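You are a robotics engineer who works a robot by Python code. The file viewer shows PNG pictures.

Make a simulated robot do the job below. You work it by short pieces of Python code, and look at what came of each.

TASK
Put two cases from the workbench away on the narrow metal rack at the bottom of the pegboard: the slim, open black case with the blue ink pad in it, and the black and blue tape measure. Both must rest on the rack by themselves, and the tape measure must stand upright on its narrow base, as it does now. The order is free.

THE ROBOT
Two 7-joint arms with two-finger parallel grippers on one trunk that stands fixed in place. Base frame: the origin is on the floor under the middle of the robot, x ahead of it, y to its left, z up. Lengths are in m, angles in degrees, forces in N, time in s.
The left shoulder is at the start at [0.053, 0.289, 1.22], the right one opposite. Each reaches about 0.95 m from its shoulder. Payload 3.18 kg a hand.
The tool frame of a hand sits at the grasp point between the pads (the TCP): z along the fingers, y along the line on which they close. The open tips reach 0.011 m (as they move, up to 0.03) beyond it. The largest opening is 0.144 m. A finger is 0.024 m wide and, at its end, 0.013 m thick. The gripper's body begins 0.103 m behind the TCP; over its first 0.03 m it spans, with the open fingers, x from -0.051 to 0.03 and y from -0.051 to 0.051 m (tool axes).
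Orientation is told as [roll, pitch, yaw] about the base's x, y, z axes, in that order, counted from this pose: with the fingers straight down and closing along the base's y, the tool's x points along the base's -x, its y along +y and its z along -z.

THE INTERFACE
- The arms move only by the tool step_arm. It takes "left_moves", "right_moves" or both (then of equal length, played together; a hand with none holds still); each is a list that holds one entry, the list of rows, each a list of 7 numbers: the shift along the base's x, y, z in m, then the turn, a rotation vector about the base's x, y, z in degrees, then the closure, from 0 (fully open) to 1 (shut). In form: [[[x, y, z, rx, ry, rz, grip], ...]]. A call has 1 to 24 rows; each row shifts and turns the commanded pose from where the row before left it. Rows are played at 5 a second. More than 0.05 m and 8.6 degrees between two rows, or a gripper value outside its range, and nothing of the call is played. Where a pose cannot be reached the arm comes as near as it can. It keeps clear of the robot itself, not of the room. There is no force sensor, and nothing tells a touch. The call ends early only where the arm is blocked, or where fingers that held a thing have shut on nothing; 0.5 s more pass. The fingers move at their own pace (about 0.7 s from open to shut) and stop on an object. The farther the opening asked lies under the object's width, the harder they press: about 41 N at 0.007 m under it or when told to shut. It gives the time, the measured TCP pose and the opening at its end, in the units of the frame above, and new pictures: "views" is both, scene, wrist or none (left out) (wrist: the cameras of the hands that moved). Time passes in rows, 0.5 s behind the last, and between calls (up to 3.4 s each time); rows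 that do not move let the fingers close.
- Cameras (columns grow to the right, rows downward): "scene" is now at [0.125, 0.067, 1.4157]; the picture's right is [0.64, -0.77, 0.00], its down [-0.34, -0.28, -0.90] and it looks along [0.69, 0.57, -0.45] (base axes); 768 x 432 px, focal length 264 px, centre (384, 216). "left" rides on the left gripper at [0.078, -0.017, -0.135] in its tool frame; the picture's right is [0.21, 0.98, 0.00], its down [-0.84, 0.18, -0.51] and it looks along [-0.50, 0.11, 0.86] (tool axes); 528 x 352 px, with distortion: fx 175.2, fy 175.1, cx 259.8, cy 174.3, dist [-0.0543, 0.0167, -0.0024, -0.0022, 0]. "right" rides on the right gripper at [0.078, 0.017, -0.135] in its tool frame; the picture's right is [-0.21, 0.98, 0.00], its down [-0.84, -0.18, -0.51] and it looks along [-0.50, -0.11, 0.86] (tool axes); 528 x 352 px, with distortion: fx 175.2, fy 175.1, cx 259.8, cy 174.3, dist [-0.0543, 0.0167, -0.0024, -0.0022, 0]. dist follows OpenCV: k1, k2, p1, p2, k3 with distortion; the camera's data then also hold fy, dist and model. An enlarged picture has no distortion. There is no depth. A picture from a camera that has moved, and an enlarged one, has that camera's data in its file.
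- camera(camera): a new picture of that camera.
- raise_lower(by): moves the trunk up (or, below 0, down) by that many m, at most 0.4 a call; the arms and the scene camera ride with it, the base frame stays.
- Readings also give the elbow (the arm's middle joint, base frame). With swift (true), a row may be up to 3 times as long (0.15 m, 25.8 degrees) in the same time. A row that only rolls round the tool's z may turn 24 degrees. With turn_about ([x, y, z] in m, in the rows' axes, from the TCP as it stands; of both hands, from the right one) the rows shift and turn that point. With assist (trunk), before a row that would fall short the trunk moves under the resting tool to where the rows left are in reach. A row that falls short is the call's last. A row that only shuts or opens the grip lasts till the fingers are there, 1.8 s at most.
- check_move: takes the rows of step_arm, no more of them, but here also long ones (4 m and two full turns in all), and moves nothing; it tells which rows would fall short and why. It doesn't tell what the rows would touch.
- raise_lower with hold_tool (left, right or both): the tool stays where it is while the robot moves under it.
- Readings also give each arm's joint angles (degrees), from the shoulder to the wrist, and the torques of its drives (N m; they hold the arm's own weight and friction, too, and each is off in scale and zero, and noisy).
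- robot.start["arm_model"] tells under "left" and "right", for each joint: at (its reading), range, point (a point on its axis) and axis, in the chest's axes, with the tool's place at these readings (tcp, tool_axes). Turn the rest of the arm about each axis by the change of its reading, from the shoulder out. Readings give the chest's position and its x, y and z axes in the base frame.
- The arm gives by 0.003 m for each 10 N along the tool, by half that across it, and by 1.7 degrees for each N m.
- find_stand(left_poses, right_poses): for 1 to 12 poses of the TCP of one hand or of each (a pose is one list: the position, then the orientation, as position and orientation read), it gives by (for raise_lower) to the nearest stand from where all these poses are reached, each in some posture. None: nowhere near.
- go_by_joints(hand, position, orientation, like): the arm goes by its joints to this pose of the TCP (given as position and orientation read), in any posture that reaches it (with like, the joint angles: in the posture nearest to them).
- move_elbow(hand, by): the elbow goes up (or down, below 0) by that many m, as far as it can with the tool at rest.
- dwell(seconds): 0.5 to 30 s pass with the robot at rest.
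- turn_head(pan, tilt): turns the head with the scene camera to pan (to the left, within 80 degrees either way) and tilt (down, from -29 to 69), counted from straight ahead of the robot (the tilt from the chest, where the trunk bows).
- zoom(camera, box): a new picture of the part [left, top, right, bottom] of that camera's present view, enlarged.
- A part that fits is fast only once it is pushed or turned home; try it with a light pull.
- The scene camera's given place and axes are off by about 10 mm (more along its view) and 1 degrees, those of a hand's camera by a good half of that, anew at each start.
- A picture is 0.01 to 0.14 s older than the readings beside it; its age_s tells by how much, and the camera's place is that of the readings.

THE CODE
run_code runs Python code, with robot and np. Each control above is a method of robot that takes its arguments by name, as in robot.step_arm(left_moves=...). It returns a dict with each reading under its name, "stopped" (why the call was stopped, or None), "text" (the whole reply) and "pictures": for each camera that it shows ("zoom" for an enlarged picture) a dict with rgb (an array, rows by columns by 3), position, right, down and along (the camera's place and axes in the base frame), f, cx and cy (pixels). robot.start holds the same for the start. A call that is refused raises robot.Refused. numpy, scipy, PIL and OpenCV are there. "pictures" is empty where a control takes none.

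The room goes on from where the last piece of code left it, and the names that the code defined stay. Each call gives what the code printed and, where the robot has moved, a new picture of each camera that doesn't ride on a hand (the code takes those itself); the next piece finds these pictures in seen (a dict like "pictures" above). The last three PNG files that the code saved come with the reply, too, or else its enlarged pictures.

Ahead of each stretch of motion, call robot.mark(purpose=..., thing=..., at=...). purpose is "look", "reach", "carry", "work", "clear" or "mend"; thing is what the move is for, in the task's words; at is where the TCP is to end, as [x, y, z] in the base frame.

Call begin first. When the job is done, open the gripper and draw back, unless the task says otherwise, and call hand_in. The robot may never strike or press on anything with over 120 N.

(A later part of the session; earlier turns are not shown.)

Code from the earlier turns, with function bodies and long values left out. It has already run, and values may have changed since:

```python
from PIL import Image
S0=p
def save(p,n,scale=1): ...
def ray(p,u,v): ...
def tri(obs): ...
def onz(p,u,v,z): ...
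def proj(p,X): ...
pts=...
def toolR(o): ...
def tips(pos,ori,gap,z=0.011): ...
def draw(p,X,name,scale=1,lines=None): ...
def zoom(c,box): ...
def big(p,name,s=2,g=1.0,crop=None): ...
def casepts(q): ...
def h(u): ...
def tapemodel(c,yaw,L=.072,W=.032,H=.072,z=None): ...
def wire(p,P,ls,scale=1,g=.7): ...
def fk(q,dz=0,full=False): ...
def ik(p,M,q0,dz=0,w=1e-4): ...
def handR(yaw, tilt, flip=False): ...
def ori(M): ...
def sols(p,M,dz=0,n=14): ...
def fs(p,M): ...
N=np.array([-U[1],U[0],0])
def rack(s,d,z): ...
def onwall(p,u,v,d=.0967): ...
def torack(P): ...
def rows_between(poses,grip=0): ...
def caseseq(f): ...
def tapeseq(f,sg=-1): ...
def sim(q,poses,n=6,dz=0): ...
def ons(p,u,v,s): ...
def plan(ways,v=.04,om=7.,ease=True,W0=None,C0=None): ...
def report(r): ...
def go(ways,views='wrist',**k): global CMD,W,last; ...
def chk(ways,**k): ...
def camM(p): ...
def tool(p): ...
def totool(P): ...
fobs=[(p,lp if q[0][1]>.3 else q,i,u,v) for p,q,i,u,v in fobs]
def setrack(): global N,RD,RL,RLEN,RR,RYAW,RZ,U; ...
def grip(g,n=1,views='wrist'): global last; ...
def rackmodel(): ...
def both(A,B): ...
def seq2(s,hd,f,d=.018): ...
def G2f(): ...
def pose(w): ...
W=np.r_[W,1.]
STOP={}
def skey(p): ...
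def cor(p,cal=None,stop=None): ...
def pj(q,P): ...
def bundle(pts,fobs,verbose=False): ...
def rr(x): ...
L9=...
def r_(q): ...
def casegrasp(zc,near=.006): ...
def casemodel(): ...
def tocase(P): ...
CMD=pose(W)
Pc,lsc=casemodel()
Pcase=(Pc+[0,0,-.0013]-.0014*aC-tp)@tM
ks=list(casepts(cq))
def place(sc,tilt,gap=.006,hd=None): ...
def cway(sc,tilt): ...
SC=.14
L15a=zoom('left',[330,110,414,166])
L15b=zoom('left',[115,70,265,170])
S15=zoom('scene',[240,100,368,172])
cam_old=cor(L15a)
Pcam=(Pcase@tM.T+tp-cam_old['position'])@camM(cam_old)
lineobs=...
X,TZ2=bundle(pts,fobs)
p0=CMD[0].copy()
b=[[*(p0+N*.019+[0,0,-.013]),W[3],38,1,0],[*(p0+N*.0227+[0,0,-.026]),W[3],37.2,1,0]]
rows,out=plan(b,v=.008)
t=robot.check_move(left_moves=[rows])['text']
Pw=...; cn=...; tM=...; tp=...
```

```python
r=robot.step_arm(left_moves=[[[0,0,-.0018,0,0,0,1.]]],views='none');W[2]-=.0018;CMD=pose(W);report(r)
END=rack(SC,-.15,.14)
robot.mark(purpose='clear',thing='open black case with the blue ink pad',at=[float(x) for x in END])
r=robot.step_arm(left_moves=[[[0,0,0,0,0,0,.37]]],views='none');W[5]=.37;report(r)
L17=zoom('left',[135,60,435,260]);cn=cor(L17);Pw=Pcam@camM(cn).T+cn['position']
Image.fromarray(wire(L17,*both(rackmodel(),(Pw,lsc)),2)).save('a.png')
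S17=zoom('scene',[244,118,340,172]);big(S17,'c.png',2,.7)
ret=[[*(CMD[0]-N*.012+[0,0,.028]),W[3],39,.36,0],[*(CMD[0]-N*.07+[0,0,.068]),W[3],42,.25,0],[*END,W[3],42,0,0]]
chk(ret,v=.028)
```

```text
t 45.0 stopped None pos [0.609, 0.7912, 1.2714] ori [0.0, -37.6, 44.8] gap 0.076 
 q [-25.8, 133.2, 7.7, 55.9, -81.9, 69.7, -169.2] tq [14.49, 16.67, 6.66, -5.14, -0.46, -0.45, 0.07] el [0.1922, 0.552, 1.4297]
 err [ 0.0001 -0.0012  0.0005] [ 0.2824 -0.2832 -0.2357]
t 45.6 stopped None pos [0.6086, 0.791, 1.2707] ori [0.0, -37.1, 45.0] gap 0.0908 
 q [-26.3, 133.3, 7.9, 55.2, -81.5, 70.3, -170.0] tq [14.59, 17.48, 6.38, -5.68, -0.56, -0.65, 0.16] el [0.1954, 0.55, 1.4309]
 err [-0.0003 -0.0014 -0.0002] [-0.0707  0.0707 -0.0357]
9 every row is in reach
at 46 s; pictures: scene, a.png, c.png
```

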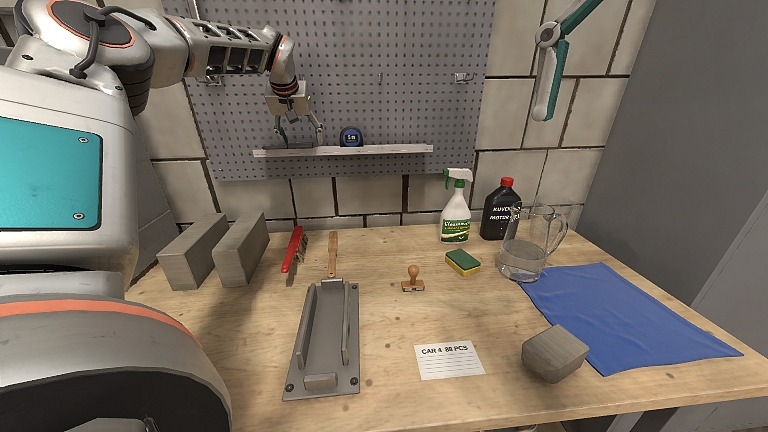

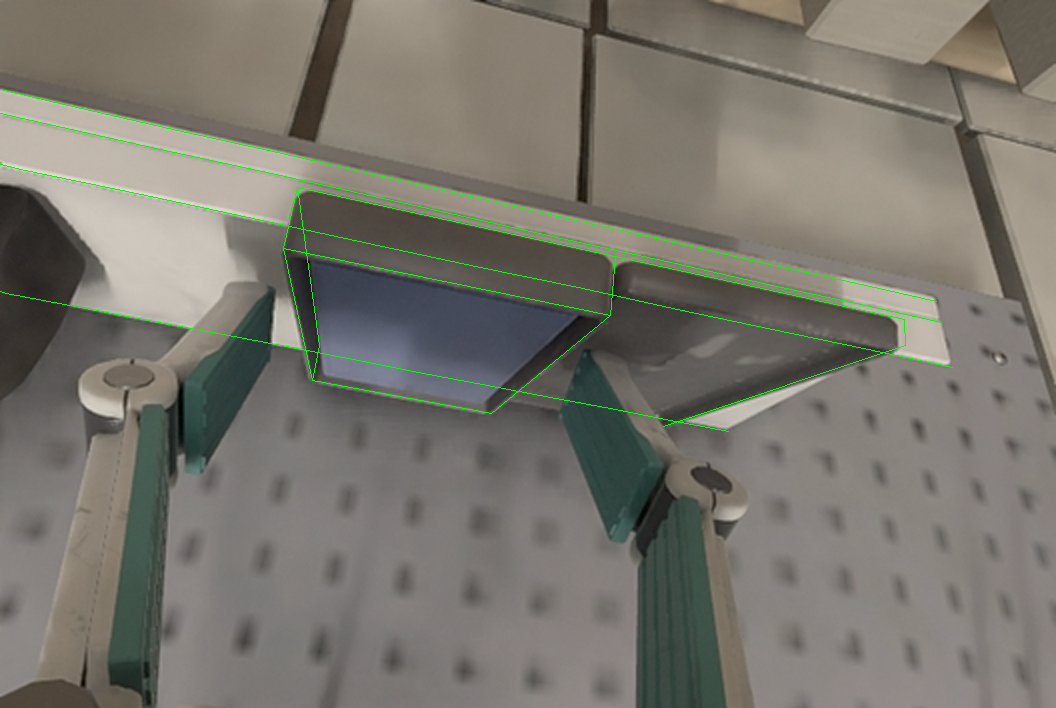

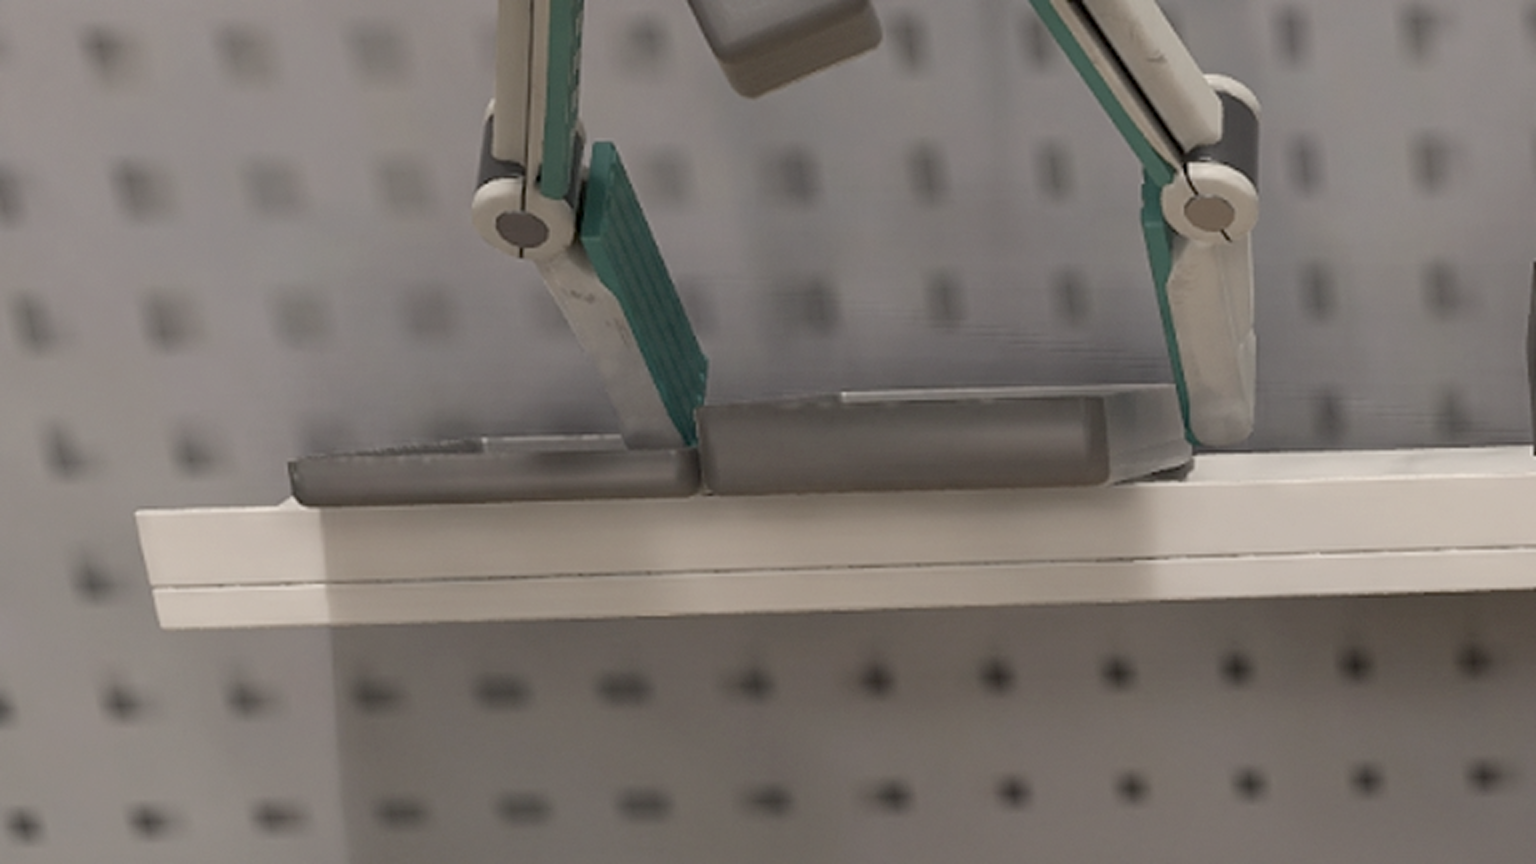

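```python
r=go(ret,v=.028)
L18=zoom('left',[130,40,400,220]);big(L18,'a.png',2,.8)
S18=zoom('scene',[240,100,400,190]);big(S18,'b.png',2,.8)
S19=robot.camera(camera='scene')['pictures']['scene']
Image.fromarray(np.vstack([S0['rgb'][130:],S19['rgb'][130:]])).resize((1536,1208),Image.LANCZOS).save('c.png')
```

```text
t 48.0 stopped None pos [0.4874, 0.6683, 1.3673] ori [-0.2, -42.2, 44.9] gap 0.1437 
 q [10.9, 135.5, 0.6, 93.0, -99.6, 83.0, -153.2] tq [6.61, 15.35, 8.32, -5.9, -0.69, -0.47, 0.07] el [0.0387, 0.5454, 1.4811]
 err [ 0.0011 -0.0008  0.001 ] [ 0.0364 -0.2464 -0.2698]
at 48 s; pictures: scene, a.png, b.png, c.png
```

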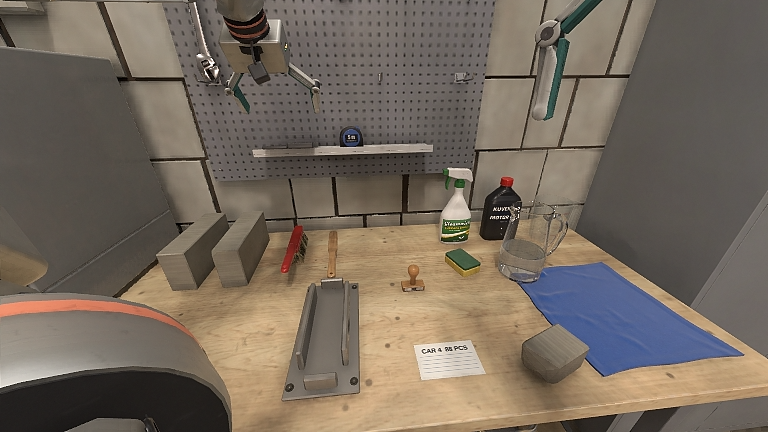

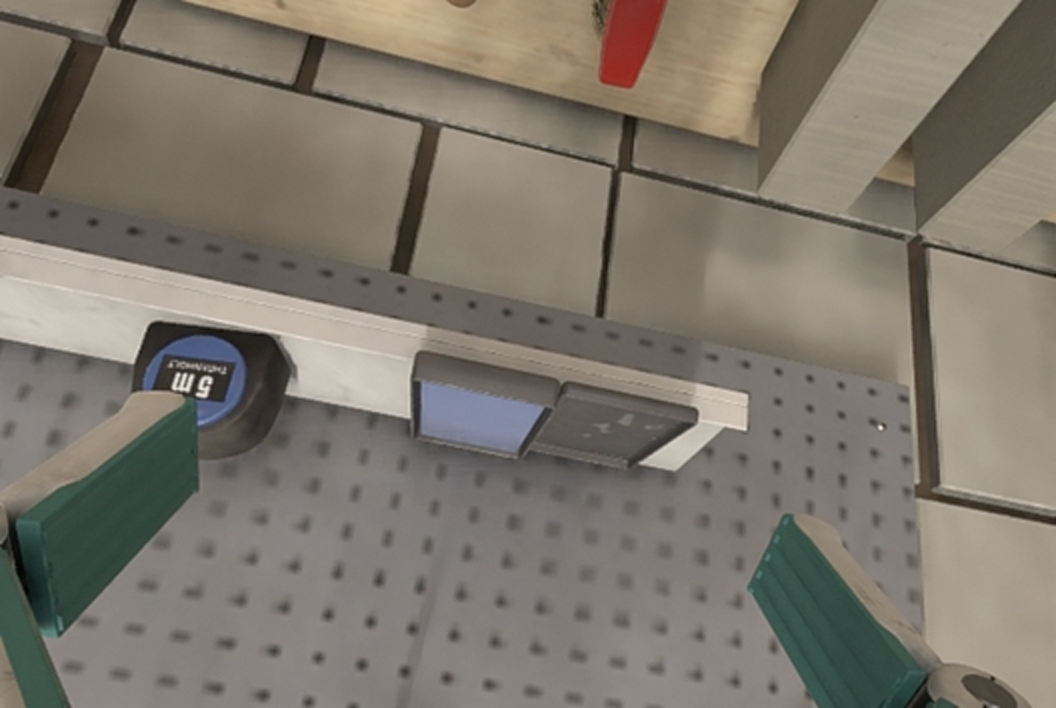

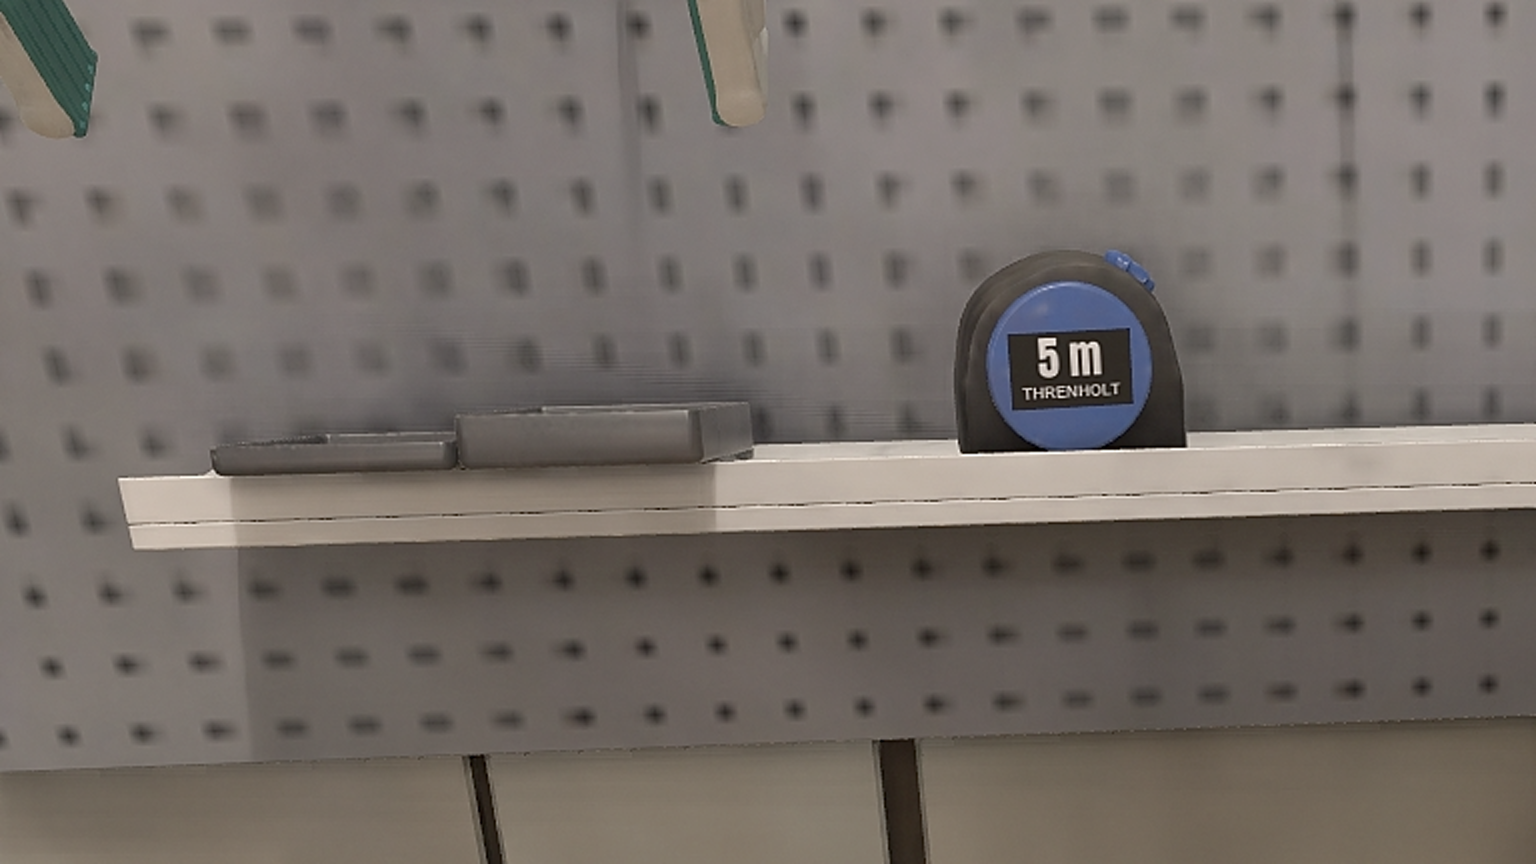

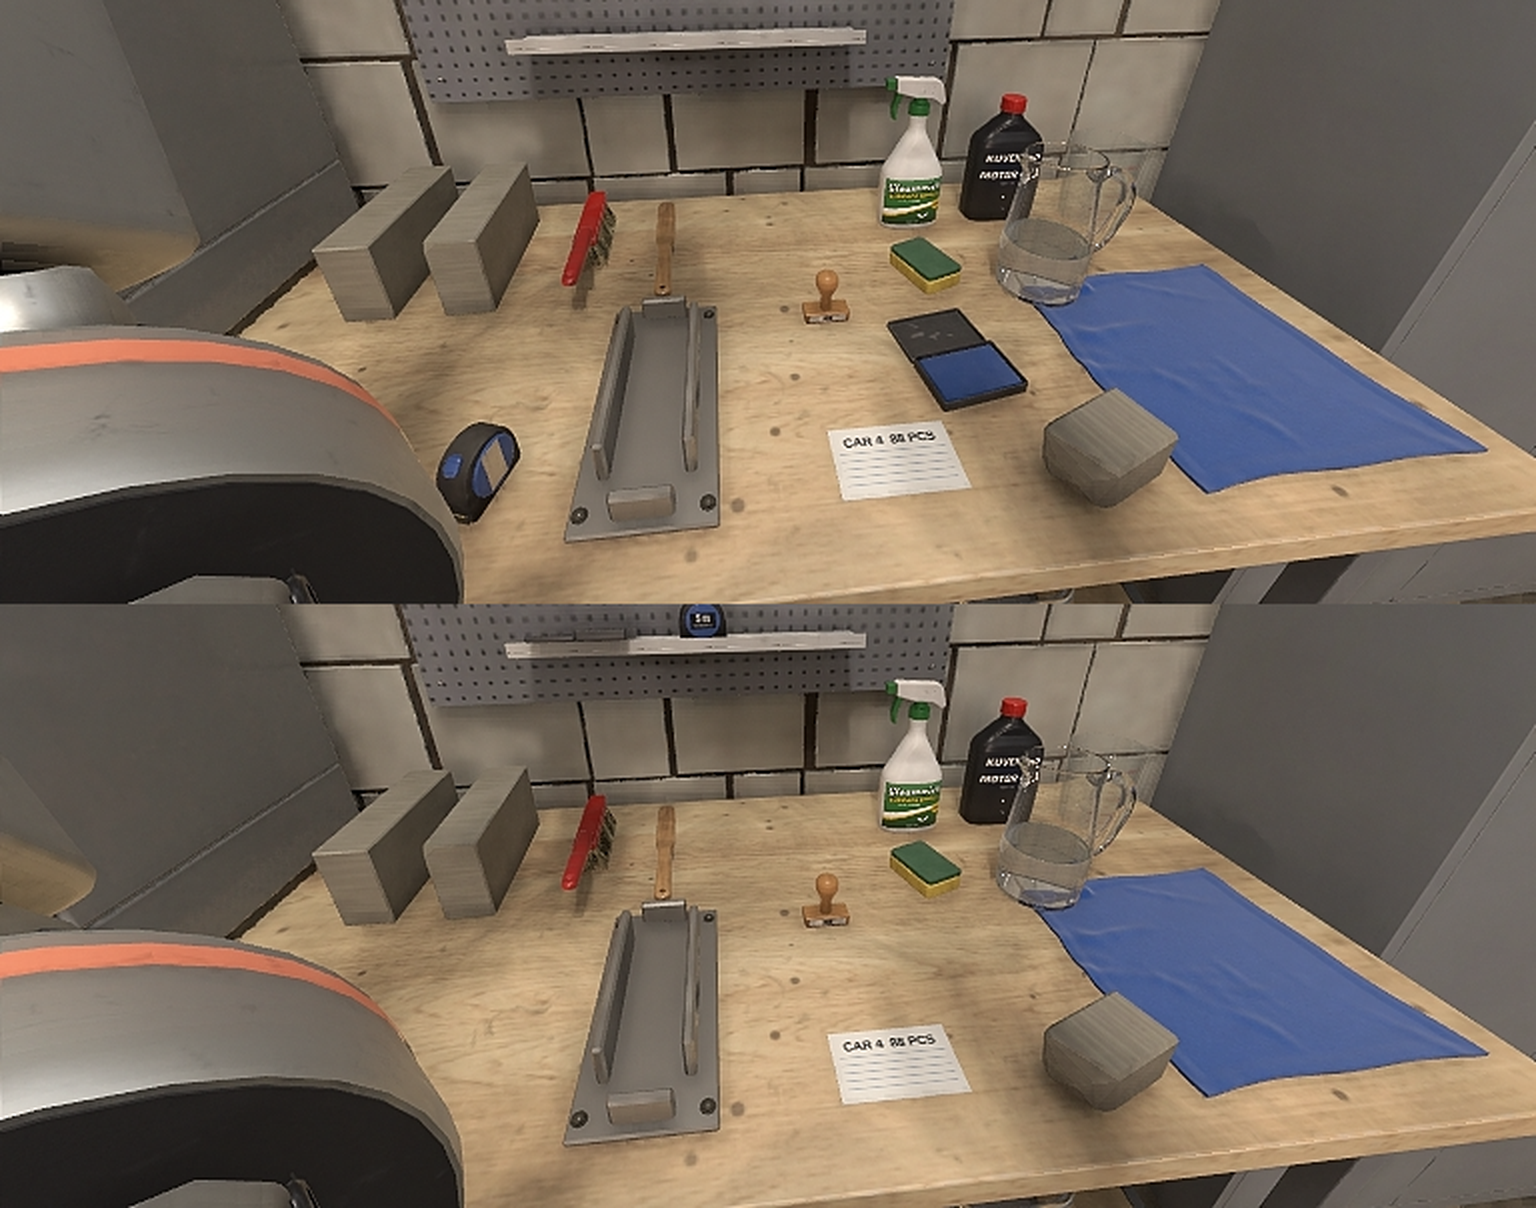

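```python
S20=zoom('scene',[244,118,340,172]);L20=zoom('left',[220,110,325,180])
Image.fromarray(np.vstack([S17['rgb'][150:340],S20['rgb'][150:340]])).resize((1536,760),Image.LANCZOS).save('a.png')
Image.fromarray(wire(L20,*both(rackmodel(),(Pw,lsc)),2)).save('b.png')
```

```text
at 48 s; pictures: a.png, b.png
```

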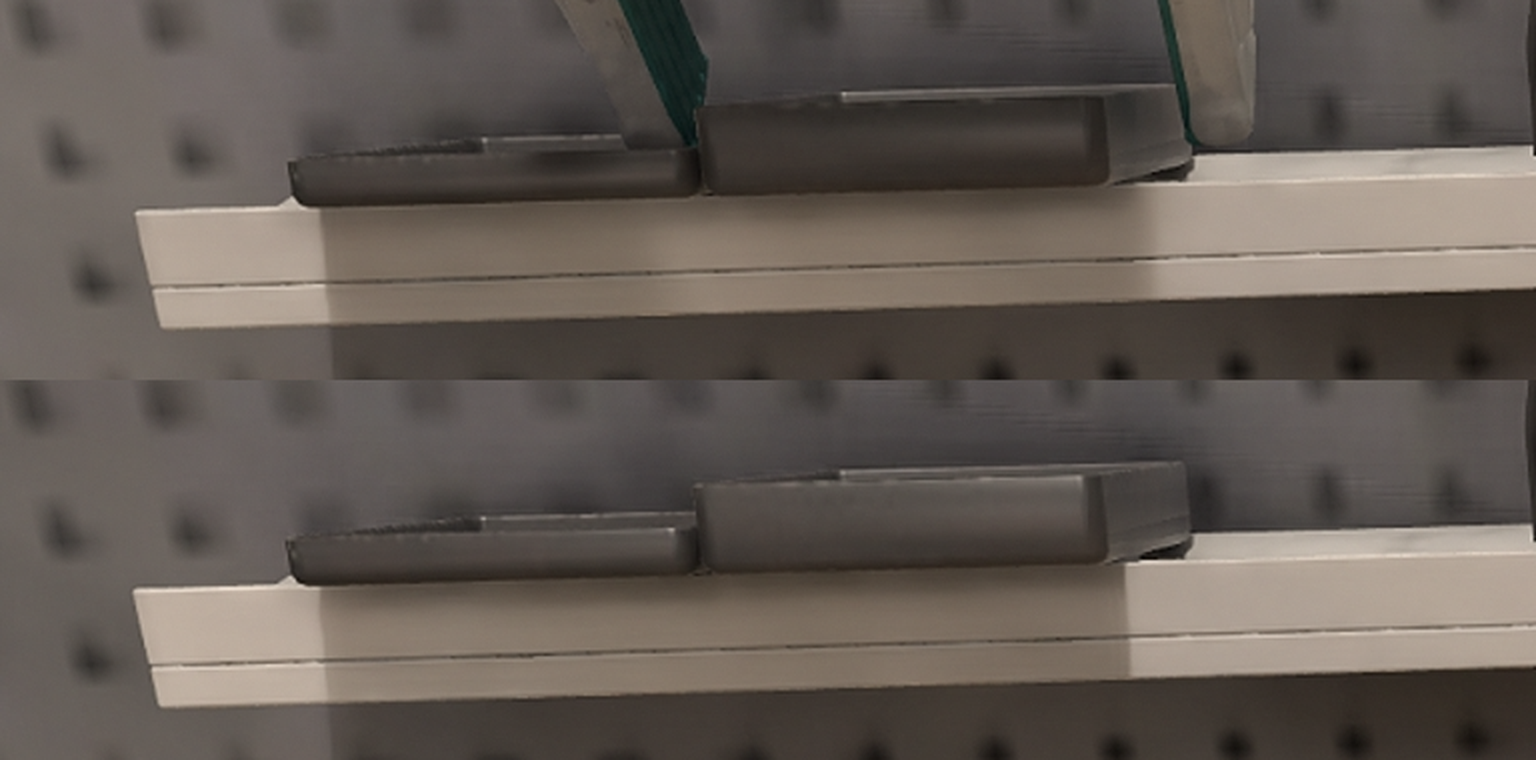

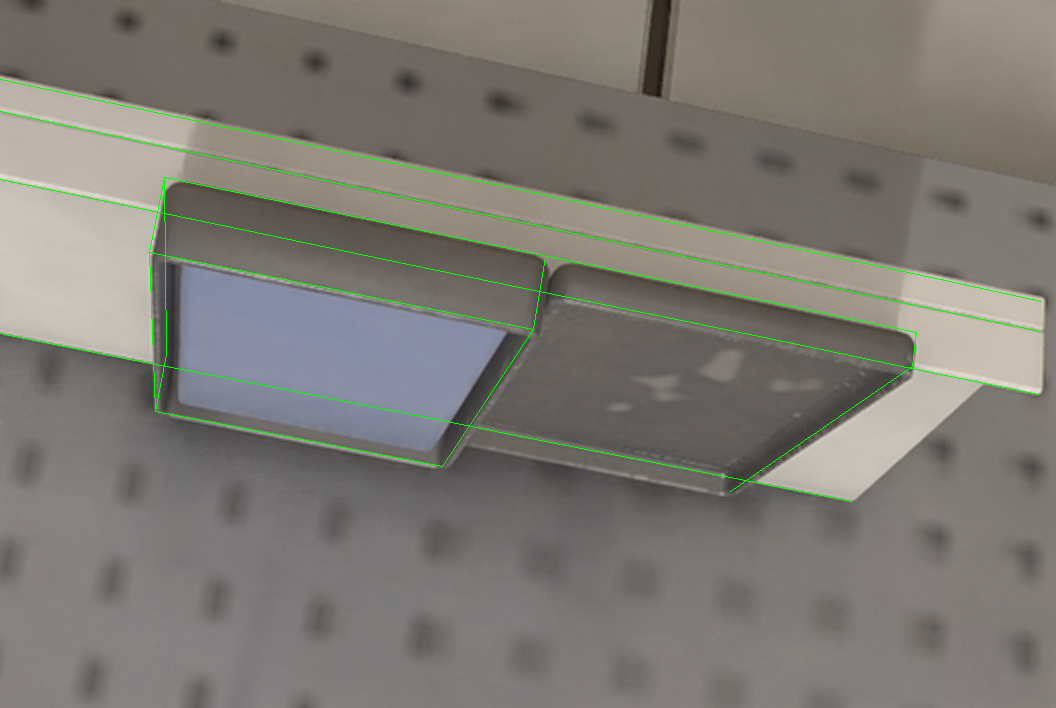

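Request:
hand_in()

```text
Handed in.
```

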